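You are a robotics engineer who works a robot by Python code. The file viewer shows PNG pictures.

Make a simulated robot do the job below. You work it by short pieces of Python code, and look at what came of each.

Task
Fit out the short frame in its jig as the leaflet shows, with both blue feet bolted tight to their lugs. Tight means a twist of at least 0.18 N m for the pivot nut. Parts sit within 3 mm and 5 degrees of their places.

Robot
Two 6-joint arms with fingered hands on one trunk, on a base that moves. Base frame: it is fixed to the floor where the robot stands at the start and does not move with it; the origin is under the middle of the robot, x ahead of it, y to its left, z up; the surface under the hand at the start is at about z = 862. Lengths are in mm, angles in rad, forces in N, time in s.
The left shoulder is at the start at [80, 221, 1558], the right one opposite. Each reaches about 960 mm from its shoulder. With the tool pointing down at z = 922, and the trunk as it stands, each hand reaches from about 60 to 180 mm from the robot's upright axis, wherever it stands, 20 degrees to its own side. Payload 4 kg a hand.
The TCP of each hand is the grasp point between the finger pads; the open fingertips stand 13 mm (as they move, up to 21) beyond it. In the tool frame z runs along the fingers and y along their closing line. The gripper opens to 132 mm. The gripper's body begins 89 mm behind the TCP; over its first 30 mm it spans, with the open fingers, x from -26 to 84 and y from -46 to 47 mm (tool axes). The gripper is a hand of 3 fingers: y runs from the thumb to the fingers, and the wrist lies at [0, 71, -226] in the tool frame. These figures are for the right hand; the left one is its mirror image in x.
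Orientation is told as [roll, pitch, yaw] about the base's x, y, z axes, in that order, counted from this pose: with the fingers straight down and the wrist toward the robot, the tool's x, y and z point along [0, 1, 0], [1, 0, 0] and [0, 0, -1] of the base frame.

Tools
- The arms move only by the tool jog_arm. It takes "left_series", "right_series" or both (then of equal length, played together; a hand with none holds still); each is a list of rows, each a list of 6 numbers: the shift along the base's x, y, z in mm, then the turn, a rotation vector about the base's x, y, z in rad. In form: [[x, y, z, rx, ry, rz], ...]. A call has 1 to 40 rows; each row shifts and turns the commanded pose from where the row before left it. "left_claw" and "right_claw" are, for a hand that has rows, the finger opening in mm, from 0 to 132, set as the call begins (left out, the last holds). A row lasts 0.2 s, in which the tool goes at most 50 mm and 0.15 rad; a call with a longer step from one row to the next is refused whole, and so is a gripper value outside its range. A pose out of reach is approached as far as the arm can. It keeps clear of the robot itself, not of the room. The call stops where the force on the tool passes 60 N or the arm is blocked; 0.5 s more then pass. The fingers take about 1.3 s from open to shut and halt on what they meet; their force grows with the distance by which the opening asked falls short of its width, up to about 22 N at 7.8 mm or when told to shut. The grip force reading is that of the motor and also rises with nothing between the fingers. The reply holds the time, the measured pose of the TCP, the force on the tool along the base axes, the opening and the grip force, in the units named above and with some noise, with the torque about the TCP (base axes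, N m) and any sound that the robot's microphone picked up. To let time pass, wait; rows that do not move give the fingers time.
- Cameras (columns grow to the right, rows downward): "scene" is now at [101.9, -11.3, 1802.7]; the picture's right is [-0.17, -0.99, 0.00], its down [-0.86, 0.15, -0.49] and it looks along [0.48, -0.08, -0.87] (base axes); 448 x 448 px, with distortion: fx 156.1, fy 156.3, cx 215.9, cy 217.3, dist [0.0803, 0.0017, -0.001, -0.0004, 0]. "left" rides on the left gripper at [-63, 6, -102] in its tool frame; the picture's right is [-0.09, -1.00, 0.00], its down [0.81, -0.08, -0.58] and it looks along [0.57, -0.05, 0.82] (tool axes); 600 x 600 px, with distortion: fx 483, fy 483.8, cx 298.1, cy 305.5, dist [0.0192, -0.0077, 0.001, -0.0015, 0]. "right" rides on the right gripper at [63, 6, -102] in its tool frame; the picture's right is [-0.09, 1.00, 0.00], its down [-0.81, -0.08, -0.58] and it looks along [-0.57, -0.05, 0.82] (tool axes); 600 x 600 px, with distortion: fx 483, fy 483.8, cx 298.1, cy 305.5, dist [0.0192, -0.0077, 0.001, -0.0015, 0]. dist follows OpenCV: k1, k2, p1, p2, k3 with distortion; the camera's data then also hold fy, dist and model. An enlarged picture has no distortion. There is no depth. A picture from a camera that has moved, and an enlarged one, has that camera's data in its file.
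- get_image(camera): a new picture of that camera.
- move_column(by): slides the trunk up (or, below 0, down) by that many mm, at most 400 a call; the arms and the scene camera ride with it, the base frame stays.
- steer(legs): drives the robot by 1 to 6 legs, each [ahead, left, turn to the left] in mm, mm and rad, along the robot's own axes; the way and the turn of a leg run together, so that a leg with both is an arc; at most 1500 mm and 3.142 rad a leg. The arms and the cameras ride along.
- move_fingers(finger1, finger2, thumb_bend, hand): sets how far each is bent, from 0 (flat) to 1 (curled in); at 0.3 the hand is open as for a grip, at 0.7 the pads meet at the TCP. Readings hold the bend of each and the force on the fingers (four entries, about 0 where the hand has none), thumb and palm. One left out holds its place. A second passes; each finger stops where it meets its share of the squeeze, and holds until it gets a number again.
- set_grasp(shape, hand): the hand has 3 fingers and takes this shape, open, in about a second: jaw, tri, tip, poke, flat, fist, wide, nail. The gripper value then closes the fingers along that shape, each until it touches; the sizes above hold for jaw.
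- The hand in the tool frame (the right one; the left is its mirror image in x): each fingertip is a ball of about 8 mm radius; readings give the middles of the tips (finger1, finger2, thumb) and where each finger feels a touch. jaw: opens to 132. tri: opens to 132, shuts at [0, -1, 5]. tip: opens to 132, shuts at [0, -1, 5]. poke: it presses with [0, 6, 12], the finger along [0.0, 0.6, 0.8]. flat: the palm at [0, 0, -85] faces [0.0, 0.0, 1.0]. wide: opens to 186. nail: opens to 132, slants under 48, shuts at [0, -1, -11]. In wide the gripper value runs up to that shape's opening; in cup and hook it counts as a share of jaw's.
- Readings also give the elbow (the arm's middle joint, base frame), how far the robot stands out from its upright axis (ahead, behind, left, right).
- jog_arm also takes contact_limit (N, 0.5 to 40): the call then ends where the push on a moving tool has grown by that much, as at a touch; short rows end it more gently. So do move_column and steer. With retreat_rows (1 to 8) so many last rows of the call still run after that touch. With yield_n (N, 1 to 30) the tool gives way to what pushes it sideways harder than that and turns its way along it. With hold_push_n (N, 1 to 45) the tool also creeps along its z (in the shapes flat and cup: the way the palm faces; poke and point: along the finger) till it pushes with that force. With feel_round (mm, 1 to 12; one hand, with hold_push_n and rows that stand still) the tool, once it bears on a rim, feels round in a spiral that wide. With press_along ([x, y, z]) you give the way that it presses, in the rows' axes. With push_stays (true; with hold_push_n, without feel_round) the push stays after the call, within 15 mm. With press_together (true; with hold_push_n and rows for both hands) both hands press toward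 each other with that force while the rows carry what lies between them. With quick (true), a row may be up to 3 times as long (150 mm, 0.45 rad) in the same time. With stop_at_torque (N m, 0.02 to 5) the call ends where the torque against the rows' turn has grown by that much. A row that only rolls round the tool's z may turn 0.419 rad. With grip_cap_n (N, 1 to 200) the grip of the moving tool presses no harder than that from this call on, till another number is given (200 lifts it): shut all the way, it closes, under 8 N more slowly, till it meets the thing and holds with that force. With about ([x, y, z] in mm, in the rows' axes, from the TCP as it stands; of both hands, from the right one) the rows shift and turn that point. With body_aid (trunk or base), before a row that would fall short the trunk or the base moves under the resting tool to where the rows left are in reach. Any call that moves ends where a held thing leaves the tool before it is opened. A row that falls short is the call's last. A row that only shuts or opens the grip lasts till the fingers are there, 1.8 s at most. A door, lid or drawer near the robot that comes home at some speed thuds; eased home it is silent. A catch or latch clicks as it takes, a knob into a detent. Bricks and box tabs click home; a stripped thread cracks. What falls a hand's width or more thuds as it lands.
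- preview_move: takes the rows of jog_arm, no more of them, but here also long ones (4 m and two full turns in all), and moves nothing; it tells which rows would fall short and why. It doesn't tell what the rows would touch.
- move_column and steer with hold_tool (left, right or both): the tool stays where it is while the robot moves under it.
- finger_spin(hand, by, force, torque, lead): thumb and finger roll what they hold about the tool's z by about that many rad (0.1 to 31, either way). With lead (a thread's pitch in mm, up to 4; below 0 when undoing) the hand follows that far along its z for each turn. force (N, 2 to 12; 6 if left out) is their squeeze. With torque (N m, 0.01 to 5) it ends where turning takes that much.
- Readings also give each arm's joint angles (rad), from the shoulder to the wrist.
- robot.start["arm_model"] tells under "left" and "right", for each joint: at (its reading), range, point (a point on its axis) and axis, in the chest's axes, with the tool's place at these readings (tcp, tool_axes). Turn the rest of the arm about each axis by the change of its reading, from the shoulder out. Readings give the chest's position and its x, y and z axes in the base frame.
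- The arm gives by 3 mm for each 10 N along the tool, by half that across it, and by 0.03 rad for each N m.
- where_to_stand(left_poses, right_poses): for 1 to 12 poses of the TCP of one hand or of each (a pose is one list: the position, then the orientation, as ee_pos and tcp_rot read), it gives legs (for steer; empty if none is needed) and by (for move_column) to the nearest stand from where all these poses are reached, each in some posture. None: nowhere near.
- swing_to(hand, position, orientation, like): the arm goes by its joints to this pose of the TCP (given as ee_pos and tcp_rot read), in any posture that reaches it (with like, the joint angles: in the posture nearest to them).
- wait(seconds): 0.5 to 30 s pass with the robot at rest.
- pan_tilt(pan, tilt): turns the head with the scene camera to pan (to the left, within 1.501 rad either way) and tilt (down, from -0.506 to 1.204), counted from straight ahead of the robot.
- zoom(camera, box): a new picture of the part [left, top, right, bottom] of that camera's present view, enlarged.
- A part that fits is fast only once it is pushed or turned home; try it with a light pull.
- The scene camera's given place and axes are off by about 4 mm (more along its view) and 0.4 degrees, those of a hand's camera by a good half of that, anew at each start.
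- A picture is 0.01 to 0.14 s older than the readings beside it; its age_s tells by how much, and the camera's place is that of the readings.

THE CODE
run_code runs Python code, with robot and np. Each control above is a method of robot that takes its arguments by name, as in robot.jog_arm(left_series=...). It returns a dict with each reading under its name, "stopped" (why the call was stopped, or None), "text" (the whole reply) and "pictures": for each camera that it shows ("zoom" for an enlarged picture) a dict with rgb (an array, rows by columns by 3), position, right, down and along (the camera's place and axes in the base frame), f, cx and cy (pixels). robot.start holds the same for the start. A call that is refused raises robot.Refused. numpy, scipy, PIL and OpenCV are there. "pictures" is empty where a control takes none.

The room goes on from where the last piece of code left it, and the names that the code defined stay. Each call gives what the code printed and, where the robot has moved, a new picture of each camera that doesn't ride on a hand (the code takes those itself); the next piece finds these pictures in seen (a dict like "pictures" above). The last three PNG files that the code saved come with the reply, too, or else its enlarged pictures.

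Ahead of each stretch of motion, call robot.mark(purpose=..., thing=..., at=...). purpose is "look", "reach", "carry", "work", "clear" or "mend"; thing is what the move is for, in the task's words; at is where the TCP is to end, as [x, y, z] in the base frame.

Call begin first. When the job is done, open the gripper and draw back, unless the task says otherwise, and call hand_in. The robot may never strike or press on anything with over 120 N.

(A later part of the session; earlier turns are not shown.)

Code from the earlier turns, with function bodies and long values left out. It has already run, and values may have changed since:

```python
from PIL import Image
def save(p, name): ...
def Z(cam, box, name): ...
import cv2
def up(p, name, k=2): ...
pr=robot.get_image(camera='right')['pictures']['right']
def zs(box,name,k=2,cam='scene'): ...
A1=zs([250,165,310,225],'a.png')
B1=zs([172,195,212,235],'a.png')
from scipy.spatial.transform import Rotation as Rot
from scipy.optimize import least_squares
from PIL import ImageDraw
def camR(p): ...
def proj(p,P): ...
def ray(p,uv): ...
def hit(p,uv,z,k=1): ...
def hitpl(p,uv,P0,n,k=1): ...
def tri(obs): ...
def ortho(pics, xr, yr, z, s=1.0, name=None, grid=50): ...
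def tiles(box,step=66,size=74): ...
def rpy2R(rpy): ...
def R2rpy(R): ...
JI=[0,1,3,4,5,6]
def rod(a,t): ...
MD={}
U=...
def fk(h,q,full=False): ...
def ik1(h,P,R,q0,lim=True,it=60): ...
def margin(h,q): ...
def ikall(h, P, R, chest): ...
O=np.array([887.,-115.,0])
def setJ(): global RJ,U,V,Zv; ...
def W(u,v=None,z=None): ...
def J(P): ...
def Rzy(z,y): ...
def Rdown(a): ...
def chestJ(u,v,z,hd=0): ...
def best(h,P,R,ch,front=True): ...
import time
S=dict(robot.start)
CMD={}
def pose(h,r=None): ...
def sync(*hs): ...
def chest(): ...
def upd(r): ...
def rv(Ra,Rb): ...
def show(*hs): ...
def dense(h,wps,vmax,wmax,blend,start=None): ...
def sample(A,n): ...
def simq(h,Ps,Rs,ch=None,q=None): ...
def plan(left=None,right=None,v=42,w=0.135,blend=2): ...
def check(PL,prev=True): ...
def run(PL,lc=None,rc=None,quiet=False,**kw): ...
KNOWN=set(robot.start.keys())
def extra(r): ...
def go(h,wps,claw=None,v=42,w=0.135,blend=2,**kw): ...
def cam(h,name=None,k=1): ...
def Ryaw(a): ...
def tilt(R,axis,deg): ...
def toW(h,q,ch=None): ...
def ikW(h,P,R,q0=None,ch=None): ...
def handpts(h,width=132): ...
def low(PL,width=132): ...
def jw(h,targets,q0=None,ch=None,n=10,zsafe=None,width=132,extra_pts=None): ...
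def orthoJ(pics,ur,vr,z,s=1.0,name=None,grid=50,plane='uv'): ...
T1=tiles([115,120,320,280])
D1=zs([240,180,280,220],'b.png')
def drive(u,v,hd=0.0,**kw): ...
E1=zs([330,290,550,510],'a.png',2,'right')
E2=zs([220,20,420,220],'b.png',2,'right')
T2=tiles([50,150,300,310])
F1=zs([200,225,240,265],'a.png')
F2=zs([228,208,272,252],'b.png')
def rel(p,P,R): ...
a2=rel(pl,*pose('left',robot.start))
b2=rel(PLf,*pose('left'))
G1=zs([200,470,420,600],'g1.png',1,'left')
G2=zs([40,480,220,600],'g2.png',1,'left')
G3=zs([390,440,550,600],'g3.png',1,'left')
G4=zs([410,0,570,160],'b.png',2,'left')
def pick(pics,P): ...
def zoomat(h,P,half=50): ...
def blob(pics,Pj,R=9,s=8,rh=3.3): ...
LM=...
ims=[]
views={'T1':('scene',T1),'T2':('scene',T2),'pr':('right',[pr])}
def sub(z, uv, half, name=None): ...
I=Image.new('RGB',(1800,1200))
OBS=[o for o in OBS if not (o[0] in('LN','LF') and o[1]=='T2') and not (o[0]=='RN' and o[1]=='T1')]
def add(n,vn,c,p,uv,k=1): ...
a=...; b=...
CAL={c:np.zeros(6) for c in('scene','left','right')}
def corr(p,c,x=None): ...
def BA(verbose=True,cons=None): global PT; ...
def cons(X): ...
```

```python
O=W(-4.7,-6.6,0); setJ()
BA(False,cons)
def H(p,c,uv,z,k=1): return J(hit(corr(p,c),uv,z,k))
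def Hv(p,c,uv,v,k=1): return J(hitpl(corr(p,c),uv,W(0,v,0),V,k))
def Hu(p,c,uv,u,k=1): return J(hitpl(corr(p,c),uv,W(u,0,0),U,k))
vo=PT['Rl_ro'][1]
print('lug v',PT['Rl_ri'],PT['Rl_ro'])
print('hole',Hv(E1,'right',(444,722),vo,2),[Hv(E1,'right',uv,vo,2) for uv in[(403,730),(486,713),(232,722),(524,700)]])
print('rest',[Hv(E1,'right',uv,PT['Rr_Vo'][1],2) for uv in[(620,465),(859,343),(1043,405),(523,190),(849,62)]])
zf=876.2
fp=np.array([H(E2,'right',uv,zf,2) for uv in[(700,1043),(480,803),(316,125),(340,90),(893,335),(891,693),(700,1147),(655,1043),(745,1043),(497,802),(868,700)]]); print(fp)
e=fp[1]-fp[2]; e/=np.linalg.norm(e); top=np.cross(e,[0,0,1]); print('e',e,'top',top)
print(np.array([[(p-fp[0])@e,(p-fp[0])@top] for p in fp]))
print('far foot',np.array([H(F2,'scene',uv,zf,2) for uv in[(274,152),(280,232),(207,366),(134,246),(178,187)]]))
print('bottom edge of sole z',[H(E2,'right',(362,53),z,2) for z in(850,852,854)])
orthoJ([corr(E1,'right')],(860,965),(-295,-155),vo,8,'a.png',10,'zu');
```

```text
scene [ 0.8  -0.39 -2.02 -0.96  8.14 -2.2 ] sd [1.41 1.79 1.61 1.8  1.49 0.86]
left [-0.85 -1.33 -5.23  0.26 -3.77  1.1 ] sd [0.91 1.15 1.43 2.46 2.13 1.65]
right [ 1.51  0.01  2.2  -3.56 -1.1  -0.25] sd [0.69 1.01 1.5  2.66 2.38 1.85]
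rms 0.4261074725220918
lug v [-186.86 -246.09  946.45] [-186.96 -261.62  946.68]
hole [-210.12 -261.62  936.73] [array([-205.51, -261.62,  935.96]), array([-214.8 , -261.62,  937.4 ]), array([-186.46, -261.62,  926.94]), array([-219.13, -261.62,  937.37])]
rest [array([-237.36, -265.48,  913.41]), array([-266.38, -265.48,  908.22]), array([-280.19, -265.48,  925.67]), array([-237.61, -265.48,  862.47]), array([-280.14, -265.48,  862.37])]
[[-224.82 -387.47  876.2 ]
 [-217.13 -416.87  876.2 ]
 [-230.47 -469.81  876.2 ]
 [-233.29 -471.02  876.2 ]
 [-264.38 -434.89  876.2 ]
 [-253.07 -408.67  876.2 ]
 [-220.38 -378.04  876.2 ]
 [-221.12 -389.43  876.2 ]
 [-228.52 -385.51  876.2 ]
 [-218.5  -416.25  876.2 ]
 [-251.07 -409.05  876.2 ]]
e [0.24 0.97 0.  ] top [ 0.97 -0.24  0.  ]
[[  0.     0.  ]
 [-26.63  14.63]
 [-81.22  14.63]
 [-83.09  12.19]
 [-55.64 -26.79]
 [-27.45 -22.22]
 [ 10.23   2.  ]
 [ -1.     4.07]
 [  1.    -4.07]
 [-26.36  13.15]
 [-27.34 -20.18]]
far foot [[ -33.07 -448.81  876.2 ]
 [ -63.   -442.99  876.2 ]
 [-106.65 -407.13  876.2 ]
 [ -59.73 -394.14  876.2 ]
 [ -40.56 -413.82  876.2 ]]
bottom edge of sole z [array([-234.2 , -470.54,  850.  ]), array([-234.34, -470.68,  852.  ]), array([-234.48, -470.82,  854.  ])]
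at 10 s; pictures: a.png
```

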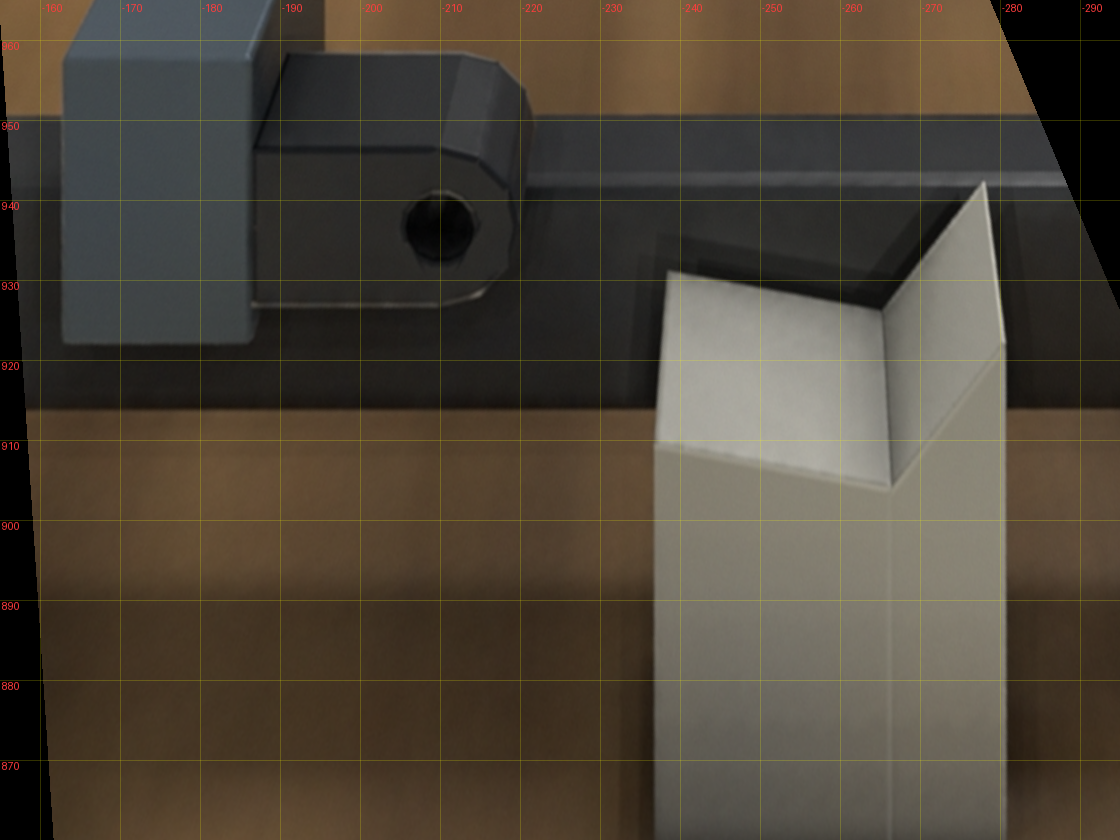

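```python
def RF(e,t):  # foot frame: columns e (ears), l (left), t (top), from jig vectors
    e=np.array(e,float); e/=np.linalg.norm(e); t=np.array(t,float); t-=e*(t@e); t/=np.linalg.norm(t)
    return RJ@np.array([e,np.cross(t,e),t]).T
def inF(z,y):
    z=np.array(z,float); z/=np.linalg.norm(z); y=np.array(y,float); return np.array([np.cross(y,z),y,z]).T
GR=inF([0,-1,0],[0,0,-1])
ch=chest()
Fn=RF([0.244,0.97,0],[0.97,-0.244,0]); ef=np.array([-63+106.65,-442.99+407.13,0]); Ff=RF(ef,np.cross(ef,[0,0,1]))
qn,e1=ikW('right',W(-224.8,-387.5,868)+Fn@[-36,0,-4],Fn@GR); print('near pick',qn[JI],e1)
print('far pick',best('right',W(-33,-448.8,868)+Ff@[-36,0,-4],Ff@GR,ch))
for sgn in(-1,1):
  for tl in (0,25):
    GL=inF([np.sin(np.radians(tl)),0,-np.cos(np.radians(tl))],[0,sgn,0])
    for v in(-254,254): print('place',sgn,tl,v,best('left',W(-270,v,944),RJ@GL,ch))
```

```text
near pick [ 0.08 -0.34  1.73 -0.17 -0.71 -2.89] 3.717376688384462e-05
far pick [([-0.0, 0.6, 0.6, -0.5, -1.7, -0.8], 0.34)]
place -1 0 -254 []
place -1 0 254 [([0.4, -0.2, 1.9, -0.6, -1.4, -2.0], 0.66)]
place -1 25 -254 []
place -1 25 254 [([0.6, -0.4, 2.0, -0.5, -0.8, -1.8], 0.61)]
place 1 0 -254 [([-0.7, -0.1, 1.7, 0.5, -1.2, 2.2], 0.8)]
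place 1 0 254 []
place 1 25 -254 [([-0.9, -0.2, 1.8, 0.2, -0.8, 2.3], 0.73)]
place 1 25 254 [([1.0, -0.2, 1.7, 0.7, -1.9, 0.6], 0.06)]
at 10 s; pictures: none, as the robot has not moved
```

```python
qL0=np.array(S['left_joint angles'])
def GLf(sgn,tl): return inF([np.sin(np.radians(tl)),0,-np.cos(np.radians(tl))],[0,sgn,0])
qf,_=ikW('right',W(-33,-448.8,868)+Ff@[-36,0,-4],Ff@GR,[0,.6,0,.6,-.5,-1.7,-.8])
qpl={-1:ikW('left',W(-270,254,944),RJ@GLf(-1,0),[.4,-.2,0,1.9,-.6,-1.4,-2])[0], 1:ikW('left',W(-270,-254,944),RJ@GLf(1,0),[-.7,-.1,0,1.7,.5,-1.2,2.2])[0]}
res=[]; t=time.time()
Pho=W(-250,-230,1080)
for az in range(0,360,20):
  for el in (-40,-20,0,20,40):
    e=np.array([np.cos(np.radians(az))*np.cos(np.radians(el)),np.sin(np.radians(az))*np.cos(np.radians(el)),np.sin(np.radians(el))])
    for roll in (-25,0,25,50):
        F=RF(e,[0,0,1]); F=F@rod(np.array([1.,0,0]),np.radians(roll))
        Rr=F@GR; wr=J(Pho+Rr@[0,71,-226])
        if wr[1]>-230 or wr[2]<1020: continue
        sr=[]
        for q0 in(qn,qf,[0,0,0,1.6,1.2,-1,0],[0,0,0,1.6,-1,-1,-2],[0,0,0,1.6,1.2,-1,2]):
            q,er=ikW('right',Pho,Rr,q0)
            if er<2e-3 and margin('right',q)>0.12: sr.append(q)
        if not sr: continue
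        for sgn in(-1,1):
          for tl in(0,25):
            Rl=F@GLf(sgn,tl); wl=J(Pho+Rl@[0,71,-226])
            if wl[1]<wr[1]+120: continue
            q,er=ikW('left',Pho,Rl,qpl[sgn])
            if er<2e-3 and margin('left',q)>0.12:
                res.append((az,el,roll,sgn,tl,sr,q))
print(len(res),time.time()-t)
for nm,qp in(('near',qn),('far',qf)):
  for sgn in(-1,1):
    L=[]
    for az,el,roll,sg,tl,sr,q in res:
        if sg!=sgn: continue
        qr=min(sr,key=lambda s:np.abs(s-qp).sum()); L.append((np.abs(qr-qp).sum()+np.abs(q-qpl[sgn]).sum(),az,el,roll,tl,qr[JI],q[JI]))
    L.sort(key=lambda x:x[0]); print(nm,sgn,len(L))
    for x in L[:3]: print('   ',round(x[0],1),*x[1:])
```

```text
25 26.458598852157593
near -1 25
    9.8 140 -40 25 0 [ 0.08 -0.63  1.93 -1.24  1.21 -2.66] [-0.29 -0.15  1.92  1.27 -1.75  0.98]
    10.0 140 -40 0 0 [ 0.25 -0.39  1.55 -1.11  1.8  -2.74] [-0.55 -0.29  2.16  0.81 -1.37  1.2 ]
    10.5 160 -40 25 0 [ 0.29 -0.44  1.83 -1.39  1.71 -2.44] [-0.38 -0.32  2.07  1.18 -1.33  1.11]
near 1 0
far -1 25
    12.0 120 -40 0 0 [-0.03 -0.55  1.63  2.3  -1.38  0.03] [-0.42 -0.18  2.06  0.96 -1.73  0.93]
    12.0 140 -40 0 0 [ 0.25 -0.39  1.55  2.03 -1.81  0.4 ] [-0.55 -0.29  2.16  0.81 -1.37  1.2 ]
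    12.3 180 -40 50 0 [ 0.2  -0.44  2.05  1.44 -1.67  0.89] [-0.28 -0.36  1.91  1.58 -1.29  0.85]
far 1 0
at 10 s; pictures: none, as the robot has not moved
```

```python
def wrap(a): return (a+np.pi)%(2*np.pi)-np.pi
AK={}
for h in MD:
    m=MD[h]; q0=np.zeros(7); p,R,pts,axs=fk(h,q0,True)
    AK[h]=dict(sh=pts[1],el=pts[2],wr=pts[4],wt=R.T@(pts[4]-p),R=R,axs=axs)
def aik(h,P,R,ch=None,lim=0.0):
    ch=ch or chest(); K=AK[h]; Rc=rod(Zv,ch[3]); Pl=Rc.T@(np.asarray(P,float)-np.array(ch[:3])); Rl=Rc.T@R
    w=Pl+Rl@K['wt']-K['sh']; s1=np.sign(K['axs'][0][2]); out=[]
    a=K['el']-K['sh']; b=K['wr']-K['el']; La=np.hypot(a[0],a[2]); Lb=np.hypot(b[0],b[2]); aa=np.arctan2(a[2],a[0]); ab=np.arctan2(b[2],b[0])
    for fl in(1,-1):
        yaw=np.arctan2(fl*w[1],fl*w[0]); r=fl*np.hypot(w[0],w[1]); D=np.hypot(r,w[2]); c=(D*D-La*La-Lb*Lb)/(2*La*Lb)
        if abs(c)>1 or abs(yaw)>1.87: continue
        g=np.arccos(c); q3=wrap(g-(ab-aa)); q1=wrap(np.arctan2(w[2],r)-np.arctan2(Lb*np.sin(g),La+Lb*np.cos(g))-aa)
        R3=rod(Zv,yaw)@rod(np.array([0,-1.,0]),q1+q3); M=R3.T@Rl@K['R'].T
        a5,a6,a7=K['axs'][3:]; ex=a5; ey=a6-ex*(a6@ex); ey/=np.linalg.norm(ey); B=np.array([ex,ey,np.cross(ex,ey)]).T
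        b7=B.T@a7; s7=np.sign(b7[0]); b7=b7*s7; off=np.arctan2(-b7[2],b7[0])
        Mb=B.T@M@B@rod(np.array([0,1.,0]),off)
        be=np.arccos(np.clip(Mb[0,0],-1,1))
        for sg in(1,-1):
            al=np.arctan2(sg*Mb[1,0],-sg*Mb[2,0]); ga=np.arctan2(sg*Mb[0,1],sg*Mb[0,2])
            q=np.array([yaw*s1,q1,0,q3,al,sg*be-off,ga*s7])
            if margin(h,q)>lim: out.append(q)
    return out
print(aik('right',*pose('right')),S['right_joint angles']); print(aik('left',*pose('left')),S['left_joint angles'])
def GRf(sg,al): return inF([-np.sin(np.radians(al)),-np.cos(np.radians(al)),0],[0,0,sg])
ch=chest()
picks={}
for nm,F,Ph in(('near',Fn,W(-224.8,-387.5,868)),('far',Ff,W(-33,-448.8,868))):
    for sg in(-1,1):
        for al in(-25,0,25):
            s=[q for q in aik('right',Ph+F@[-36,0,-4],F@GRf(sg,al),ch,0.08) if q[5]<0]
            if s: picks[nm,sg,al]=s[0]; print(nm,sg,al,s[0][JI])
places={}
for v in(254,-254):
    for sg in(-1,1):
        for tl in(-15,0,25):
            s=[q for q in aik('left',W(-270,v,944),RJ@GLf(sg,tl),ch,0.15) if q[5]<0]
            if s: places[v,sg,tl]=s[0]; print(v,sg,tl,s[0][JI])
t=time.time(); res=[]
for Pho in (W(-250,-230,1060),):
 for az in range(0,360,15):
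  for el in (-60,-40,-20,0,20,40):
    e=np.array([np.cos(np.radians(az))*np.cos(np.radians(el)),np.sin(np.radians(az))*np.cos(np.radians(el)),np.sin(np.radians(el))])
    for roll in (-25,0,25,50,75,100):
        F=RF(e,[0,0,1])@rod(np.array([1.,0,0]),np.radians(roll))
        SR={k:aik('right',Pho,F@GRf(*k),ch,0.15) for k in {k[1:] for k in picks}}
        if not any(SR.values()): continue
        SL={k:aik('left',Pho,F@GLf(*k),ch,0.15) for k in {k[1:] for k in places}}
        for kp,qp in picks.items():
          for qr in SR[kp[1:]]:
            wr=J(Pho+F@GRf(*kp[1:])@[0,71,-226])
            for kl,ql0 in places.items():
              for ql in SL[kl[1:]]:
                wl=J(Pho+F@GLf(*kl[1:])@[0,71,-226])
                if wl[1]<wr[1]+130 or min(wl[2],wr[2])<1020: continue
                res.append((np.abs(qr-qp).sum()+np.abs(ql-ql0).sum(),kp,kl,(az,el,roll),qr[JI],ql[JI]))
print(len(res),time.time()-t); res.sort(key=lambda x:x[0])
for nm in('near','far'):
    for v in(254,-254):
        for x in [x for x in res if x[1][0]==nm and x[2][0]==v][:4]: print(round(x[0],1),*x[1:])
```

```text
[array([ 0.09, -0.32,  0.  ,  2.19, -0.2 , -1.21, -2.84])] [0.086, -0.33, 0.0, 2.204, -0.206, -1.208, -2.834]
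[array([ 0.15, -0.12,  0.  ,  2.12,  2.63,  1.5 ,  0.76]), array([ 0.15, -0.12,  0.  ,  2.12, -0.51, -1.5 , -2.38])] [0.157, -0.138, 0.0, 2.133, -0.508, -1.504, -2.382]
near -1 -25 [ 0.47 -0.32  1.65  0.7  -0.79  2.71]
near -1 0 [ 0.08 -0.34  1.73 -0.17 -0.71 -2.89]
near -1 25 [-0.28 -0.24  1.59 -0.79 -1.   -2.46]
far -1 -25 [-0.17  0.31  0.95 -0.73 -1.62 -0.45]
far -1 0 [-0.04  0.56  0.61 -0.51 -1.66 -0.77]
far 1 -25 [ 0.08  0.01  1.33  0.57 -0.7   1.69]
far 1 0 [ 0.2   0.24  1.12  0.69 -1.1   1.81]
254 -1 -15 [ 0.37 -0.07  1.69 -0.74 -1.57 -2.05]
254 -1 0 [ 0.44 -0.22  1.85 -0.64 -1.35 -1.96]
254 -1 25 [ 0.62 -0.43  1.95 -0.47 -0.84 -1.84]
-254 1 -15 [-0.62  0.07  1.53  0.71 -1.38  2.23]
-254 1 0 [-0.72 -0.05  1.69  0.55 -1.2   2.2 ]
-254 1 25 [-0.93 -0.22  1.79  0.18 -0.79  2.27]
7630 2.795287847518921
7.3 ('near', -1, -25) (254, -1, -15) (165, 0, 75) [-0.04 -0.06  1.9   1.08 -1.78  2.27] [-0.16 -0.15  1.43 -1.11  1.58 -1.96]
7.5 ('near', -1, -25) (254, -1, -15) (150, 0, 75) [-0.01 -0.16  2.01  1.02 -1.59  2.38] [-0.16  0.02  1.25 -1.17  1.82 -1.86]
7.6 ('near', -1, -25) (254, -1, -15) (150, 20, 75) [ 0.06 -0.04  1.76  1.21 -1.7   2.52] [-0.16 -0.    1.34 -1.24  1.65 -1.5 ]
7.8 ('near', -1, -25) (254, -1, -15) (165, -20, 75) [-0.11 -0.22  2.12  0.92 -1.61  2.05] [-0.17 -0.1   1.32 -1.12  1.77 -2.32]
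6.9 ('near', -1, -25) (-254, 1, -15) (120, 0, 75) [-0.05 -0.38  2.19  0.81 -1.13  2.68] [-0.31  0.19  1.45  0.6  -1.85 -1.96]
6.9 ('near', -1, -25) (-254, 1, -15) (135, 0, 75) [-0.01 -0.27  2.1   0.94 -1.37  2.51] [-0.27  0.05  1.62  0.62 -1.75 -1.76]
7.1 ('near', -1, -25) (-254, 1, -15) (135, -20, 75) [-0.22 -0.38  2.25  0.64 -1.16  2.46] [-0.22 -0.03  1.64  0.79 -1.5  -2.03]
7.3 ('near', -1, -25) (-254, 1, -15) (150, 0, 75) [-0.01 -0.16  2.01  1.02 -1.59  2.38] [-0.26 -0.08  1.77  0.62 -1.62 -1.55]
7.8 ('far', 1, 0) (254, -1, 25) (300, -40, 100) [ 0.06 -0.3   2.07  0.93 -1.26  2.84] [-1.34 -0.23  1.48 -2.17 -1.17 -1.76]
7.9 ('far', 1, 0) (254, -1, 25) (315, -60, 100) [ 0.14 -0.09  1.72  1.24 -1.58  2.79] [-1.38 -0.11  1.52 -1.73 -1.23 -2.34]
8.2 ('far', 1, 0) (254, -1, 25) (315, -40, 100) [ 0.05 -0.18  1.97  1.02 -1.48  2.71] [-1.38 -0.07  1.33 -2.03 -1.41 -1.92]
9.3 ('far', 1, 0) (254, -1, 0) (240, -40, 25) [ 0.05  0.03  1.64  0.81 -1.75 -2.71] [-1.25 -0.17  1.88 -1.12 -1.11 -2.66]
7.9 ('far', -1, -25) (-254, 1, 0) (30, -60, -25) [-1.27 -0.39  1.69 -1.87 -1.18 -2.29] [-0.2  -0.08  1.66  1.34 -1.23  2.75]
8.0 ('far', -1, -25) (-254, 1, -15) (30, -60, -25) [-1.27 -0.39  1.69 -1.87 -1.18 -2.29] [-0.17  0.    1.41  1.58 -1.33  2.69]
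8.6 ('far', 1, -25) (-254, 1, -15) (60, -40, -25) [-1.24 -0.46  1.84 -1.11 -1.6   0.87] [-0.31 -0.36  1.91  1.29 -0.66  2.74]
8.7 ('far', -1, -25) (-254, 1, 0) (45, -60, -25) [-1.17 -0.54  1.77 -2.09 -0.89 -2.06] [-0.22 -0.23  1.8   1.31 -0.96  2.82]
at 10 s; pictures: none, as the robot has not moved
```

```python
robot.mark(purpose='reach',thing='blue foot',at=W(-236,-422,868).tolist())
r=upd(robot.set_grasp(shape='tip',hand='right')); print(r['text'])
cam('right','a.png'); zs([235,205,310,280],'b.png');
```

```text
time_s: 10.8
left_ee_pos: [664.9, 6.0, 1061.4]
left_tcp_rot: [-0.003, -0.001, -1.959]
left_contact_force: [0.3, -0.1, 0.4]
left_torque: [0.01, 0.03, -0.01]
left_width: 132.0
left_finger_force: 0.1
left_shape: jaw
left_bend: [0.3, 0.3, 0.3]
left_finger forces: [0.1, 0.1, 0.0, 0.1, 0.0, 0.0]
left_fingertips: [[-12.3, 74.2, 5.0], [12.1, 73.6, 5.3], [0.4, -74.9, 3.8]]
left_joint angles: [0.157, -0.138, 0.0, 2.133, -0.508, -1.504, -2.382]
left_elbow: [328.0, -162.4, 1183.4]
right_ee_pos: [737.5, -588.6, 1031.8]
right_tcp_rot: [0.002, -0.002, 2.926]
right_contact_force: [-0.4, 0.1, -0.1]
right_torque: [0.02, 0.0, -0.02]
right_width: 132.0
right_finger_force: 0.1
right_shape: tip
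right_bend: [0.3, 0.3, 0.3]
right_finger forces: [0.0, 0.0, 0.0, 0.0, 0.0, 0.0]
right_fingertips: [[12.0, 74.3, 5.8], [-12.2, 73.7, 4.1], [0.0, -75.1, 4.5]]
right_joint angles: [0.086, -0.33, 0.0, 2.204, -0.206, -1.208, -2.834]
right_elbow: [331.4, -602.7, 1190.0]
trunk travel left (down, up): [-811.0, 29.0]
robot x, y, heading: [295.8, -391.4, 0.171]
stands out: [481.0, 290.0, 408.0, 353.0]
chest position: [302.0, -390.2, 1557.9]
chest axes: [[0.9857, 0.1686, -0.0011], [-0.1686, 0.9857, -0.0001], [0.0011, 0.0003, 1.0]]
head pan, tilt: [-0.171, 1.061]
at 11 s; pictures: scene, a.png, b.png
```

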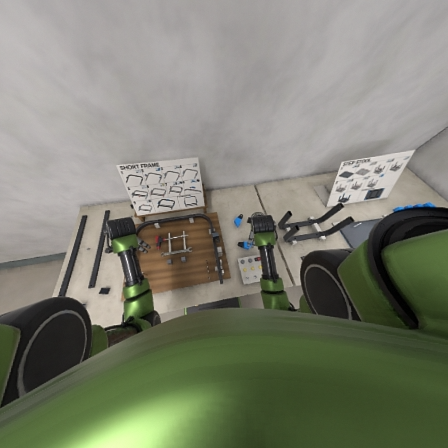

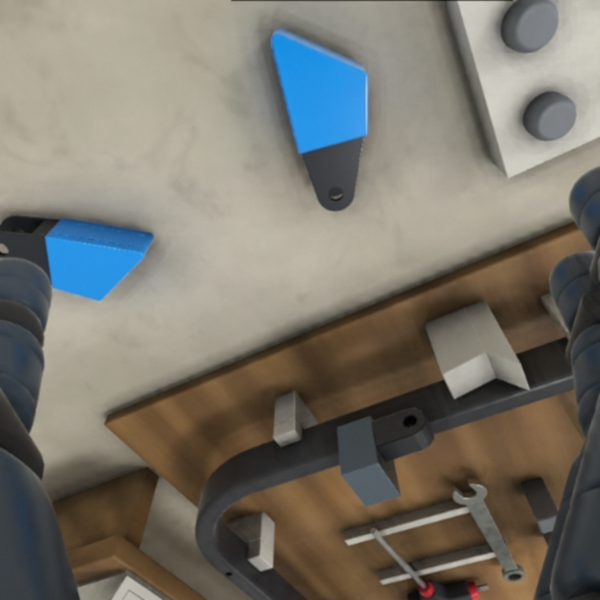

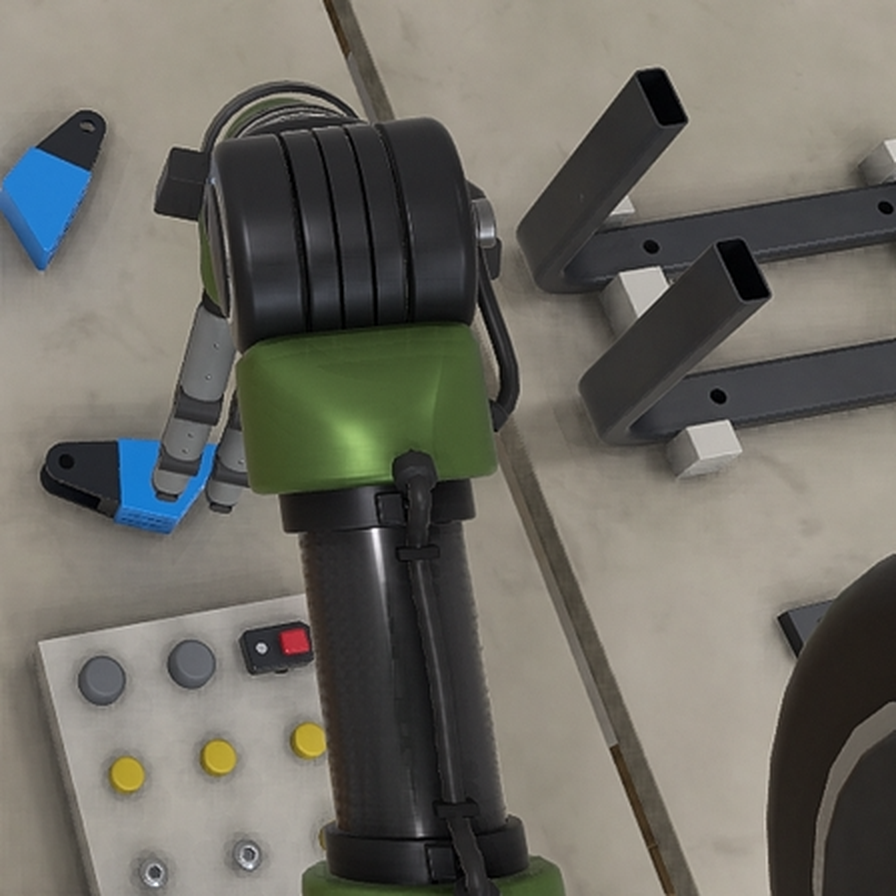

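```python
def hsearch(GR_,qp,GL_,ql0,ql1,Ps,lim=0.2):
    res=[]
    for Pj in Ps:
      Pho=W(Pj)
      for az in range(0,360,15):
        for el in (-75,-60,-45,-30,-15,0,15,30,45):
          e=np.array([np.cos(np.radians(az))*np.cos(np.radians(el)),np.sin(np.radians(az))*np.cos(np.radians(el)),np.sin(np.radians(el))])
          for roll in (-45,-30,-15,0,15,30,45,60,75,90,105):
            F=RF(e,[0,0,1])@rod(np.array([1.,0,0]),np.radians(roll))
            wr=J(Pho+F@GR_@[0,71,-226]); wl=J(Pho+F@GL_@[0,71,-226])
            if wl[1]<wr[1]+150 or min(wl[2],wr[2])<1030: continue
            for qr in aik('right',Pho,F@GR_,ch,lim):
              for ql in aik('left',Pho,F@GL_,ch,lim):
                res.append((np.abs(qr-qp).sum()+0.5*np.abs(ql-ql0).sum()+np.abs(ql-ql1).sum(),tuple(Pj),(az,el,roll),qr,ql))
    res.sort(key=lambda x:x[0])
    for x in res[:6]: print(round(x[0],1),x[1],x[2],x[3][JI],x[4][JI])
    return res
Ps=[(-250,-230,1060),(-250,-130,1060),(-170,-200,1060)]
print('near -> right lug'); RA=hsearch(GRf(-1,25),picks['near',-1,25],GLf(1,0),qL0,places[-254,1,0],Ps)
print('far -> left lug'); RB=hsearch(GRf(-1,0),picks['far',-1,0],GLf(-1,25),places[-254,1,0],places[254,-1,25],Ps)
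print('near -> left lug'); RC=hsearch(GRf(-1,25),picks['near',-1,25],GLf(-1,0),qL0,places[254,-1,0],Ps)
print('far -> right lug'); RD=hsearch(GRf(-1,0),picks['far',-1,0],GLf(1,25),places[254,-1,0],places[-254,1,25],Ps)
```

```text
near -> right lug
8.9 (-250, -130, 1060) (135, -30, 60) [-1.29 -0.32  1.84 -1.51 -0.94 -2.45] [-0.03 -0.1   1.86  0.61 -1.62 -2.34]
9.0 (-250, -230, 1060) (135, -30, 60) [-1.13 -0.57  1.99 -1.6  -0.77 -2.33] [-0.31 -0.05  1.81  0.55 -1.47 -2.11]
9.0 (-170, -200, 1060) (135, -30, 60) [-0.87 -0.39  1.89 -1.53 -0.52 -2.46] [-0.19  0.14  1.6   0.58 -1.51 -2.23]
9.1 (-170, -200, 1060) (165, -30, 60) [-0.35 -0.48  1.95 -1.55  0.52 -2.52] [-0.23 -0.11  1.87  0.38 -1.27 -1.71]
9.2 (-250, -230, 1060) (135, -15, 60) [-0.98 -0.61  2.12 -1.31 -0.6  -2.4 ] [-0.36  0.05  1.75  0.43 -1.7  -1.96]
9.2 (-170, -200, 1060) (150, -15, 45) [-0.4  -0.49  1.93 -1.07  0.36 -2.64] [-0.33  0.08  1.82  0.13 -1.66 -1.74]
far -> left lug
12.1 (-250, -130, 1060) (150, -75, 0) [-0.11 -0.29  1.53  1.71 -1.67 -0.11] [-0.21 -0.54  2.19  0.99 -1.24  0.78]
12.1 (-170, -200, 1060) (135, -75, 0) [ 0.08 -0.23  1.48  1.74 -1.6  -0.11] [-0.27 -0.18  1.93  1.02 -1.46  0.76]
12.2 (-250, -130, 1060) (165, -75, 15) [-0.1  -0.3   1.59  1.66 -1.66 -0.03] [-0.16 -0.54  2.17  1.07 -1.27  0.76]
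12.3 (-170, -200, 1060) (150, -75, 15) [ 0.09 -0.25  1.54  1.68 -1.59 -0.03] [-0.24 -0.18  1.9   1.09 -1.47  0.76]
12.4 (-250, -130, 1060) (180, -75, 30) [-0.1  -0.31  1.64  1.6  -1.65  0.03] [-0.12 -0.54  2.14  1.15 -1.28  0.72]
12.4 (-250, -130, 1060) (255, -75, 105) [-0.13 -0.34  1.81  1.33 -1.6   0.01] [-0.02 -0.58  1.95  1.52 -1.27  0.26]
near -> left lug
10.5 (-250, -130, 1060) (195, -30, 60) [-0.3  -0.48  1.95 -1.61  1.1  -2.53] [ 0.15 -0.43  1.82 -1.42  1.57 -2.28]
10.5 (-170, -200, 1060) (195, -30, 45) [ 0.12 -0.18  1.6  -1.45  1.66 -2.51] [-0.25 -0.28  1.87 -1.67  1.02 -2.03]
10.5 (-250, -130, 1060) (210, -30, 45) [-0.08 -0.24  1.65 -1.46  1.73 -2.51] [-0.22 -0.63  2.08 -1.56  0.78 -2.19]
10.5 (-250, -130, 1060) (180, -30, 45) [-0.36 -0.51  1.84 -1.24  0.98 -2.75] [ 0.1  -0.38  1.94 -1.65  1.62 -2.11]
10.6 (-170, -200, 1060) (210, -30, 60) [ 0.1  -0.14  1.69 -1.66  1.76 -2.49] [-0.28 -0.34  1.76 -1.25  0.9  -2.41]
10.6 (-250, -130, 1060) (210, -30, 60) [-0.15 -0.35  1.86 -1.65  1.5  -2.51] [ 0.01 -0.57  1.9  -1.31  1.19 -2.42]
far -> right lug
11.1 (-170, -200, 1060) (210, -75, 75) [ 0.07 -0.27  1.73  1.42 -1.56  0.11] [-0.62 -0.35  2.   -0.63 -0.8  -0.94]
11.1 (-170, -200, 1060) (225, -45, 90) [-0.08 -0.18  1.97  1.01 -1.7   0.75] [-0.39 -0.32  1.96  0.08 -0.83 -1.18]
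11.2 (-170, -200, 1060) (225, -75, 90) [ 0.07 -0.28  1.76  1.37 -1.55  0.08] [-0.62 -0.37  1.98 -0.69 -0.72 -0.84]
11.2 (-170, -200, 1060) (195, -75, 60) [ 0.08 -0.27  1.7   1.48 -1.57  0.11] [-0.63 -0.33  2.02 -0.61 -0.88 -1.02]
11.2 (-170, -200, 1060) (225, -60, 90) [ 0.01 -0.26  1.9   1.18 -1.59  0.43] [-0.5  -0.35  1.99 -0.28 -0.75 -1.03]
11.2 (-170, -200, 1060) (135, -75, 0) [ 0.08 -0.23  1.48  1.74 -1.6  -0.11] [-0.74 -0.29  2.02 -0.81 -1.01 -1.1 ]
at 11 s; pictures: none, as the robot has not moved
```

```python
REL={'left':[],'right':[]}
def upd(r):
    for k,v in r.items():
        if k not in('pictures',): S[k]=v
    for h in REL:
        if h+'_ee_pos' in r:
            p=robot.get_image(camera=h)['pictures'][h]; REL[h].append(rel(p,*pose(h))); LASTCAM[h]=p
    return r
LASTCAM={}
REL['right']+= [a,b] if isinstance(a,tuple) and len(a)==2 else []
REL['left']+=[a2,b2]
Pfoot=W(-224.8,-387.5,864.2)   # hole at mid-width
Rg=Fn@GRf(-1,25); Pt=Pfoot+Fn@[-41.5,2.5,-5]
Pg=Pt-Rg@[0,0,12]
Pre=Pg+np.array([0,0,45.])
PL=plan(right=[(Pre+[0,0,40],Rg),(Pre,Rg)])
check(PL); low(PL,62)
robot.mark(purpose='reach',thing='blue foot',at=Pg.tolist())
r=run(PL,rc=62); print(S['right_fingertips'])
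P2=cam('right','a.png')
```

```text
right 7 rows; end q [-0.27 -0.28  1.79 -0.73 -1.11 -2.58] min margin 0.17@0 max err 0.000 dq 0.14
every row is in reach
right fingertips at the last pose, as now bent (base frame): [[647.0, -585.0, 923.0], [648.0, -564.0, 913.0], [796.0, -585.0, 920.0]]
right lowest pts [[-181, -454, 1017], [-267, -397, 998], [-277, -397, 958], [-282, -397, 911]]
right J [-239.55 -419.76  923.6 ] err [-1.01  1.84  1.02] rot err [ 0.09  0.04 -0.04] F [ 0.18 -0.13  0.5 ] T [0.   0.   0.01] w 60.1 g 0.0 q [-0.28 -0.29  1.8  -0.73 -1.12 -2.57]
 t 12.8 stopped: None chest z 1557.9 {}
   > right joints allow a turn about the tool's z of: [1.396, -0.175]
[[11.9, 38.0, 4.8], [-12.7, 38.0, 5.2], [-0.2, -38.8, 4.0]]
at 13 s; pictures: scene, a.png
```

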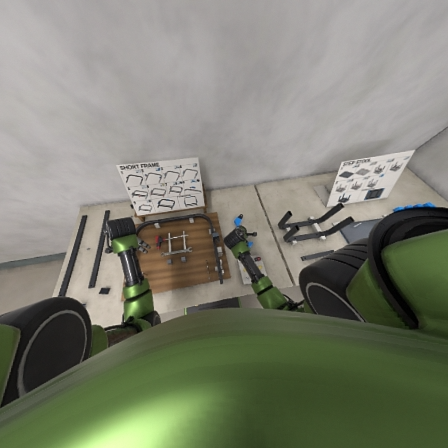

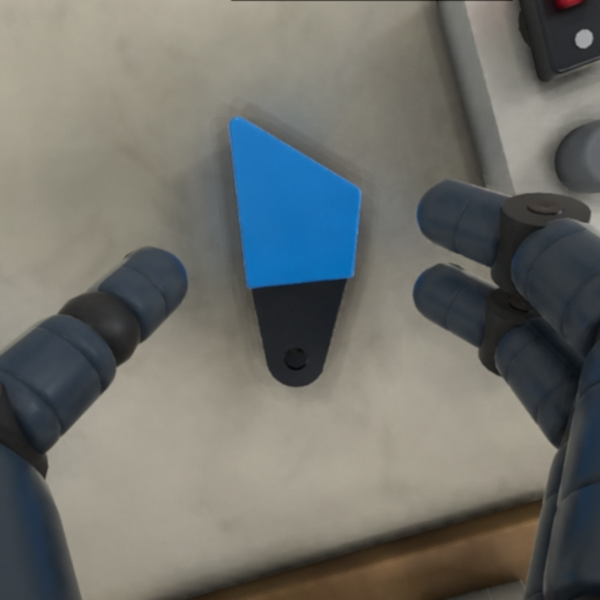

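```python
for h in REL:
    A=np.array([x[0] for x in REL[h]]); print(h,A, Rot.from_matrix([x[1] for x in REL[h]]).mean().as_matrix().T.round(3).tolist())
def TP(h,p=None):
    p=p or LASTCAM[h]; p=p.get('raw',p)
    t=np.mean([x[0] for x in REL[h]],0); Rr=Rot.from_matrix([x[1] for x in REL[h]]).mean().as_matrix()
    U_,_,Vt=np.linalg.svd(camR(p).T); R=(U_@Vt)@Rr.T
    return np.array(p['position'])-R@t,R
def toolhit(p,h,uv,axis,val,k=1):
    P,R=TP(h,p); n=R[:,axis]; return R.T@(hitpl(corr(p,h),uv,P+n*val,n,k)-P)
for n,uv,x in [('thumb tip',(157,278),0),('thumb dip',(100,328),0),('thumb pip',(15,440),0),('f1 tip',(450,213),12),('f1 dip',(530,235),12),('f2 tip',(442,292),-12),('f2 dip',(508,335),-12),('f2 pip',(585,425),-12)]:
    print(n,toolhit(P2,'right',uv,0,x))
Z2=zs([200,100,500,400],'a.png',2,'right')
```

```text
left [[ -64.4     5.5  -101.97]
 [ -63.79    7.05 -100.3 ]
 [ -63.72    5.4  -101.7 ]] [[-0.093, -0.996, 0.001], [0.815, -0.077, -0.575], [0.572, -0.052, 0.818]]
Traceback (most recent call last):
  File "code32", line 3, in <module>
    A=np.array([x[0] for x in REL[h]]); print(h,A, Rot.from_matrix([x[1] for x in REL[h]]).mean().as_matrix().T.round(3).tolist())
ValueError: setting an array element with a sequence. The requested array has an inhomogeneous shape after 1 dimensions. The detected shape was (3,) + inhomogeneous part.
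at 13 s; pictures: none, as the robot has not moved
```

```python
REL['right']=[x for x in REL['right'] if np.shape(x[0])==(3,) and np.shape(x[1])==(3,3)]
REL['right'].append(rel(pr,*pose('right',robot.start)))
for h in REL:
    A=np.array([x[0] for x in REL[h]]); print(h,A)
def TP(h,p=None):
    p=p or LASTCAM[h]; p=p.get('raw',p)
    t=np.mean([x[0] for x in REL[h]],0); Rr=Rot.from_matrix([x[1] for x in REL[h]]).mean().as_matrix()
    U_,_,Vt=np.linalg.svd(camR(p).T); R=(U_@Vt)@Rr.T
    return np.array(p['position'])-R@t,R
def toolhit(p,h,uv,axis,val,k=1):
    P,R=TP(h,p); n=R[:,axis]; return R.T@(hitpl(corr(p,h),uv,P+n*val,n,k)-P)
for n,uv,x in [('thumb tip',(157,278),0),('thumb dip',(100,328),0),('thumb pip',(15,440),0),('f1 tip',(450,213),12),('f1 dip',(530,235),12),('f2 tip',(442,292),-12),('f2 dip',(508,335),-12),('f2 pip',(585,425),-12)]:
    print(n,toolhit(P2,'right',uv,0,x))
Z2=zs([200,100,500,400],'a.png',2,'right')
```

```text
left [[ -64.4     5.5  -101.97]
 [ -63.79    7.05 -100.3 ]
 [ -63.72    5.4  -101.7 ]]
right [[  63.63    6.54 -101.09]
 [  63.79    4.96 -102.21]]
thumb tip [  0.   -35.33   5.27]
thumb dip [  0.   -43.44 -14.47]
thumb pip [  0.   -47.73 -45.05]
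f1 tip [12.   37.34  3.54]
f1 dip [12.   50.24 -9.86]
f2 tip [-12.    38.03   6.44]
f2 dip [-12.    48.44 -12.78]
f2 pip [-12.    53.01 -39.56]
at 13 s; pictures: a.png
```

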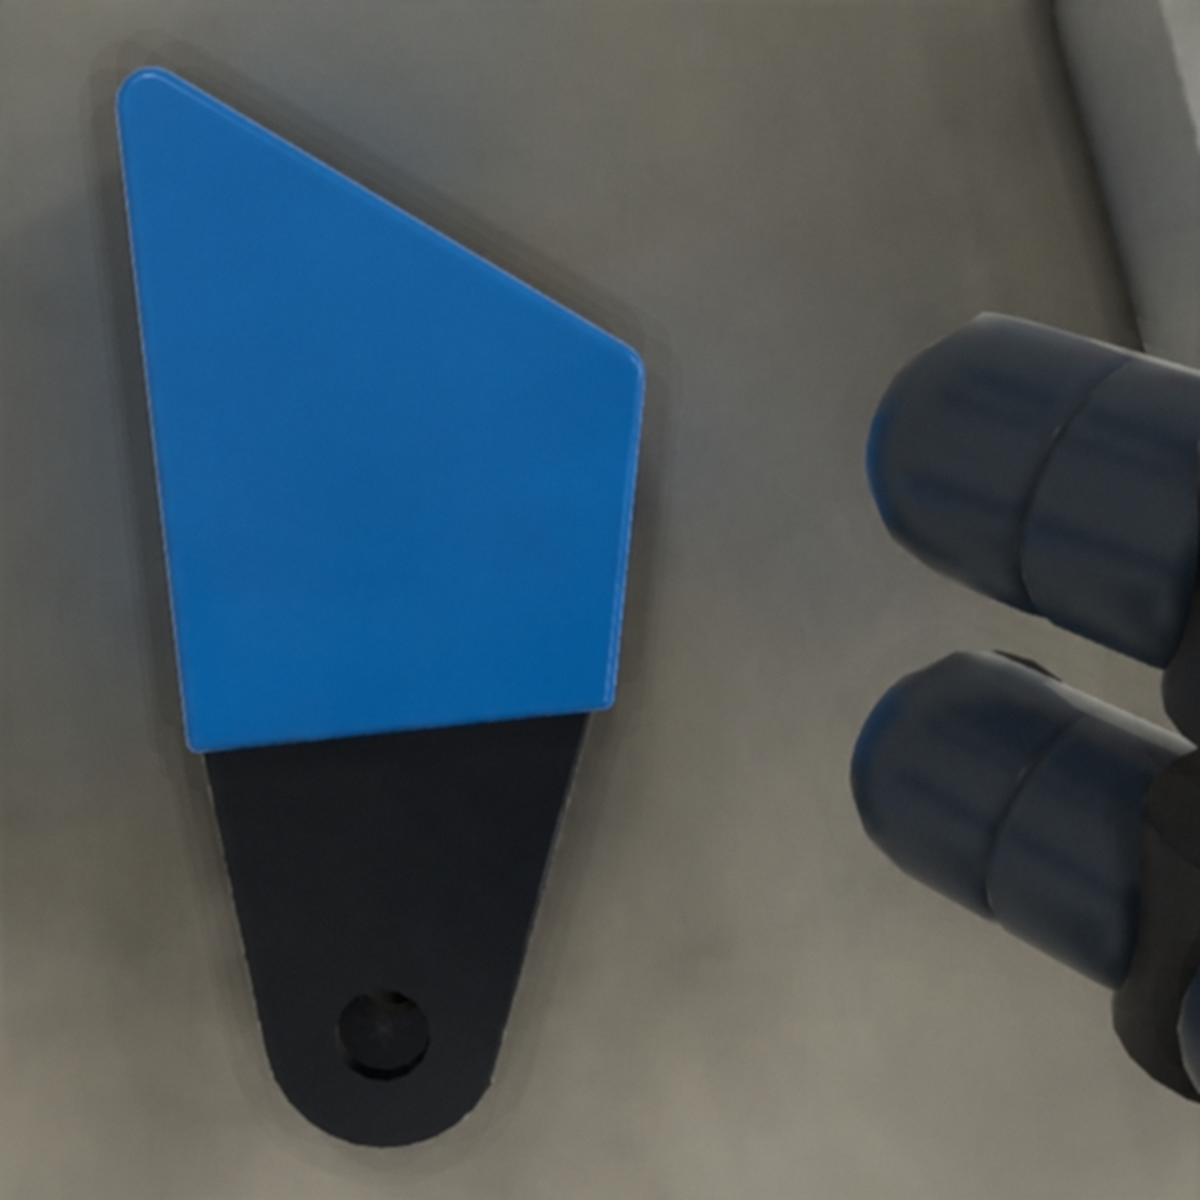

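```python
add('f_hole','P2','right',Z2,(385,1035),2); add('f_lf','P2','right',Z2,(191,751),2); add('f_sf','P2','right',Z2,(612,707),2)
BA(False,cons); print({k:PT[k] for k in('f_hole','f_lf','f_sf','Rl_ro','BC')})
def sync(*hs):
    for h in hs or ('left','right'): CMD[h]=TP(h)
def show(*hs):
    for h in hs or ('left','right'):
        P,R=TP(h); Pc,Rc=CMD[h]
        print(h,'J',J(P),'err',(P-Pc)@RJ,'rot err',rv(Rc,R)@RJ*57.3,'F',np.array(S[h+'_contact_force'])@RJ,'T',np.array(S[h+'_torque'])@RJ,'w',S[h+'_width'],'g',S[h+'_finger_force'],S[h+'_finger forces'],'q',np.array(S[h+'_joint angles'])[JI])
    print(' t',S['time_s'],'stopped:',S['stopped'])
def extra(r):
    for line in r['text'].split('\n'):
        if line.split(':')[0] not in KNOWN and 'joints allow' not in line: print('   >',line)
def grip(h,w,cap=None,**kw):
    if cap: kw['grip_cap_n']=cap
    r=upd(robot.jog_arm(**{h+'_series':[[0]*6],h+'_claw':w},**kw)); show(h); extra(r); print('   tips',S[h+'_fingertips']); return r
sync()
Pfoot=W(PT['f_hole']-[0,0,11.7]); 
Pt=Pfoot+Fn@[-41.5,2.5,-5]; Pg=Pt-Rg@[0,0,5]
print(J(Pg))
r=go('right',[(Pg,Rg)],v=18)
P3=cam('right','a.png')
```

```text
scene [-0.35 -3.72 -3.42 -5.51 10.33 -3.83] sd [1.44 1.77 1.21 1.81 1.47 0.83]
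left [-1.39 -2.73 -4.69  1.55 -4.62  0.86] sd [0.93 1.14 1.2  2.58 2.23 1.69]
right [-1.41 -1.19  0.77 -0.74 10.28  3.73] sd [0.63 0.59 0.65 2.21 2.16 1.87]
rms 0.5027481933976152
{'f_hole': array([-226.39, -388.84,  874.89]), 'f_lf': array([-219.25, -418.73,  875.77]), 'f_sf': array([-254.48, -410.33,  875.35]), 'Rl_ro': array([-187.86, -262.59,  946.04]), 'BC': array([ -1.07,  -0.38, 919.71])}
[-240.84 -425.82  870.22]
right J [-241.33 -426.44  870.32] err [-0.49 -0.63  0.1 ] rot err [ 0.08  0.13 -0.  ] F [-0.25 -0.26 -0.7 ] T [-0.03  0.01 -0.03] w 61.3 g 0.1 [0.0, 0.0, 0.0, 0.0, 0.1, 0.0] q [-0.26 -0.26  1.61 -0.79 -0.99 -2.47]
 t 14.3 stopped: None
at 14 s; pictures: scene, a.png
```

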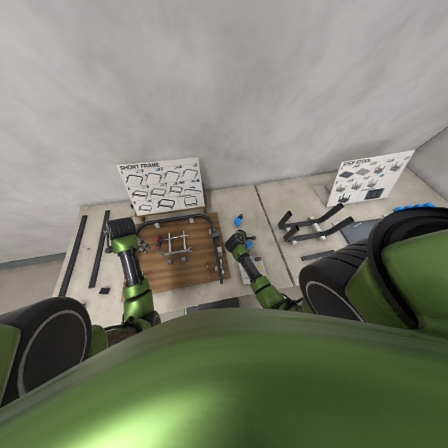

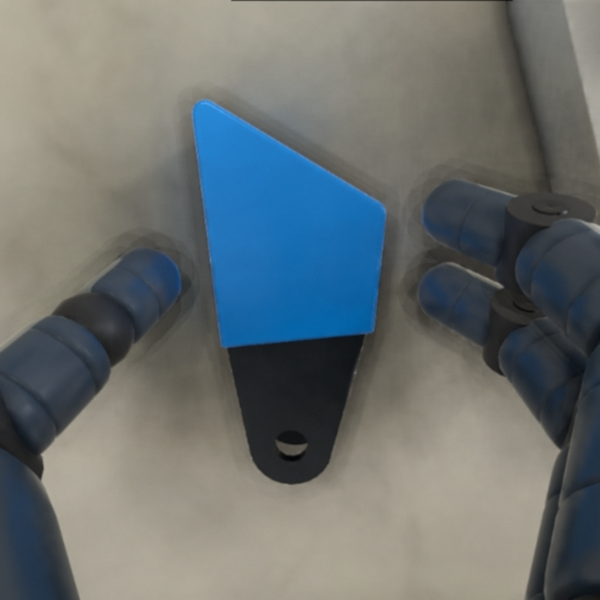

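```python
Z3=zs([150,80,570,500],'a.png',2,'right')
print(J(Z3['position']),J(P3['position']))
```

```text
[-250.86 -439.6   989.9 ] [-250.86 -439.6   989.9 ]
at 14 s; pictures: a.png
```

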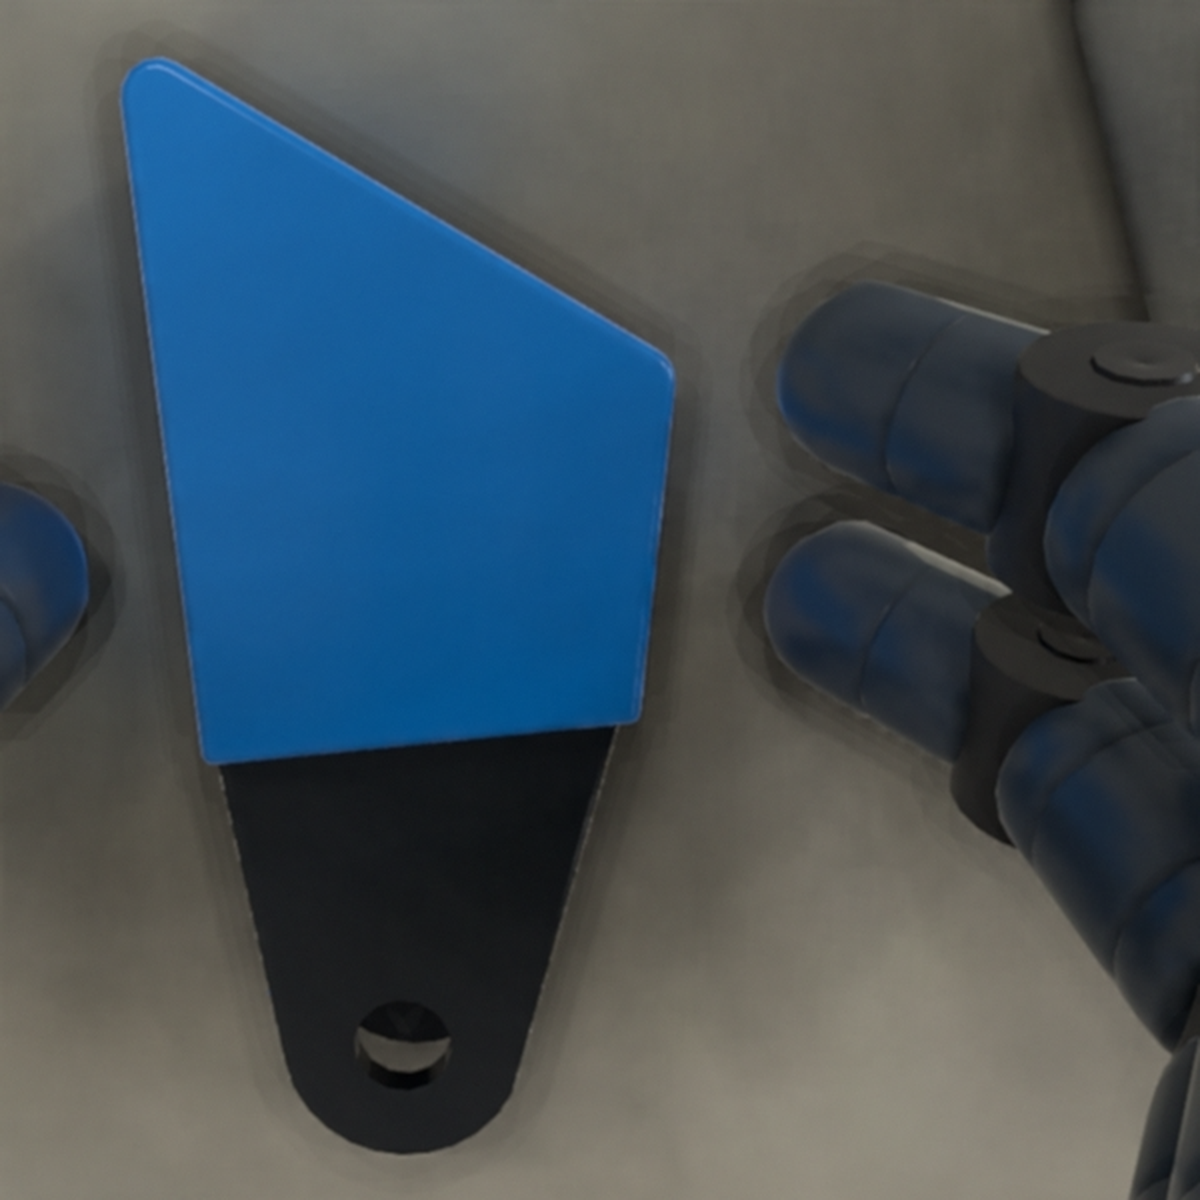

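```python
add('f_hole','P3','right',Z3,(403,1045),2); add('f_lf','P3','right',Z3,(204,765),2); add('f_sf','P3','right',Z3,(639,722),2)
add('f_heel','P3','right',Z3,(670,365),2); add('f_heel','P2','right',Z2,(640,355),2); add('f_heel','P1','right',E2,(888,326),2)
BA(False,cons)
for o in OBS:
    if o[0].startswith('f_'):
        p=corr(o[3],o[2]); d=ray(p,o[4]); e=W(PT[o[0]])-p['position']; print(o[0],o[1],(e-d*(e@d))@RJ)
def overlay(p,h,name,pts=(),lines=(),k=2,tips=True):
    q=corr(p,h); I=Image.fromarray(p['rgb'].astype('uint8')); I=I.resize((I.width*k,I.height*k),Image.LANCZOS); D=ImageDraw.Draw(I)
    f=lambda P:tuple((proj(q,P)+0.5)*k-0.5)
    if tips and h!='scene':
        P,R=TP(h,p)
        for t in S[h+'_fingertips']:
            X=P+R@np.array(t); d=X-q['position']; d/=np.linalg.norm(d); a=np.cross(d,[0.3,0.5,0.8]); a/=np.linalg.norm(a); b=np.cross(d,a)
            D.line([f(X+8*(a*np.cos(s)+b*np.sin(s))) for s in np.linspace(0,6.29,40)],fill=(0,255,0))
    for X in pts: u,v=f(X); D.line([(u-6,v),(u+6,v)],fill=(255,0,0)); D.line([(u,v-6),(u,v+6)],fill=(255,0,0))
    for L in lines: D.line([f(X) for X in L],fill=(255,255,0))
    if name: I.save(name)
    return I
Z4=robot.zoom(camera='right',box=[100,100,500,500])['pictures']['zoom']
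overlay(Z4,'right','a.png')
Pfoot=W(PT['f_hole']-[0,0,11.7]); P,R=TP('right')
print([Fn.T@(P+R@np.array(t)-Pfoot) for t in S['right_fingertips']], Fn.T@(W(PT['f_heel'])-Pfoot),Fn.T@(W(PT['f_sf'])-Pfoot))
```

```text
scene [-0.77 -4.02 -3.52 -5.89 10.86 -4.14] sd [1.36 1.76 1.15 1.79 1.43 0.82]
left [-1.49 -2.88 -4.72  1.67 -4.69  0.87] sd [0.92 1.1  1.09 2.6  2.24 1.69]
right [-1.61 -1.11  0.68 -0.13 11.51  4.66] sd [0.53 0.56 0.64 1.74 1.41 1.59]
rms 0.4936813816567369
f_hole P1 [-0.07  0.07  0.02]
f_hole T1 [-0.46 -0.08 -0.2 ]
f_hole T2 [-0.37 -0.14 -0.09]
f_lf P1 [-0.11  0.17  0.04]
f_lf T1 [ 0.09  0.4  -0.24]
f_lf T2 [ 0.55 -0.29  0.25]
f_sf P1 [-0.22  0.15  0.05]
f_sf T1 [-2.34 -1.26 -0.36]
f_sf T2 [ 0.07 -0.05  0.03]
f_hole P2 [ 0.3  -0.1   0.01]
f_lf P2 [ 0.12 -0.24 -0.  ]
f_sf P2 [ 0.22 -0.06 -0.02]
f_hole P3 [0.01 0.08 0.04]
f_lf P3 [-0.16  0.04 -0.03]
f_sf P3 [0.29 0.07 0.  ]
f_heel P3 [ 0.07  0.02 -0.01]
f_heel P2 [ 0.11 -0.07 -0.01]
f_heel P1 [-0.19  0.05  0.02]
[array([-52.74,   7.84, -44.29]), array([-31.89,  -1.87, -44.51]), array([-42.07,   3.33,  34.8 ])] [-56.9   12.53 -26.55] [-27.72  12.35 -22.15]
at 14 s; pictures: a.png
```

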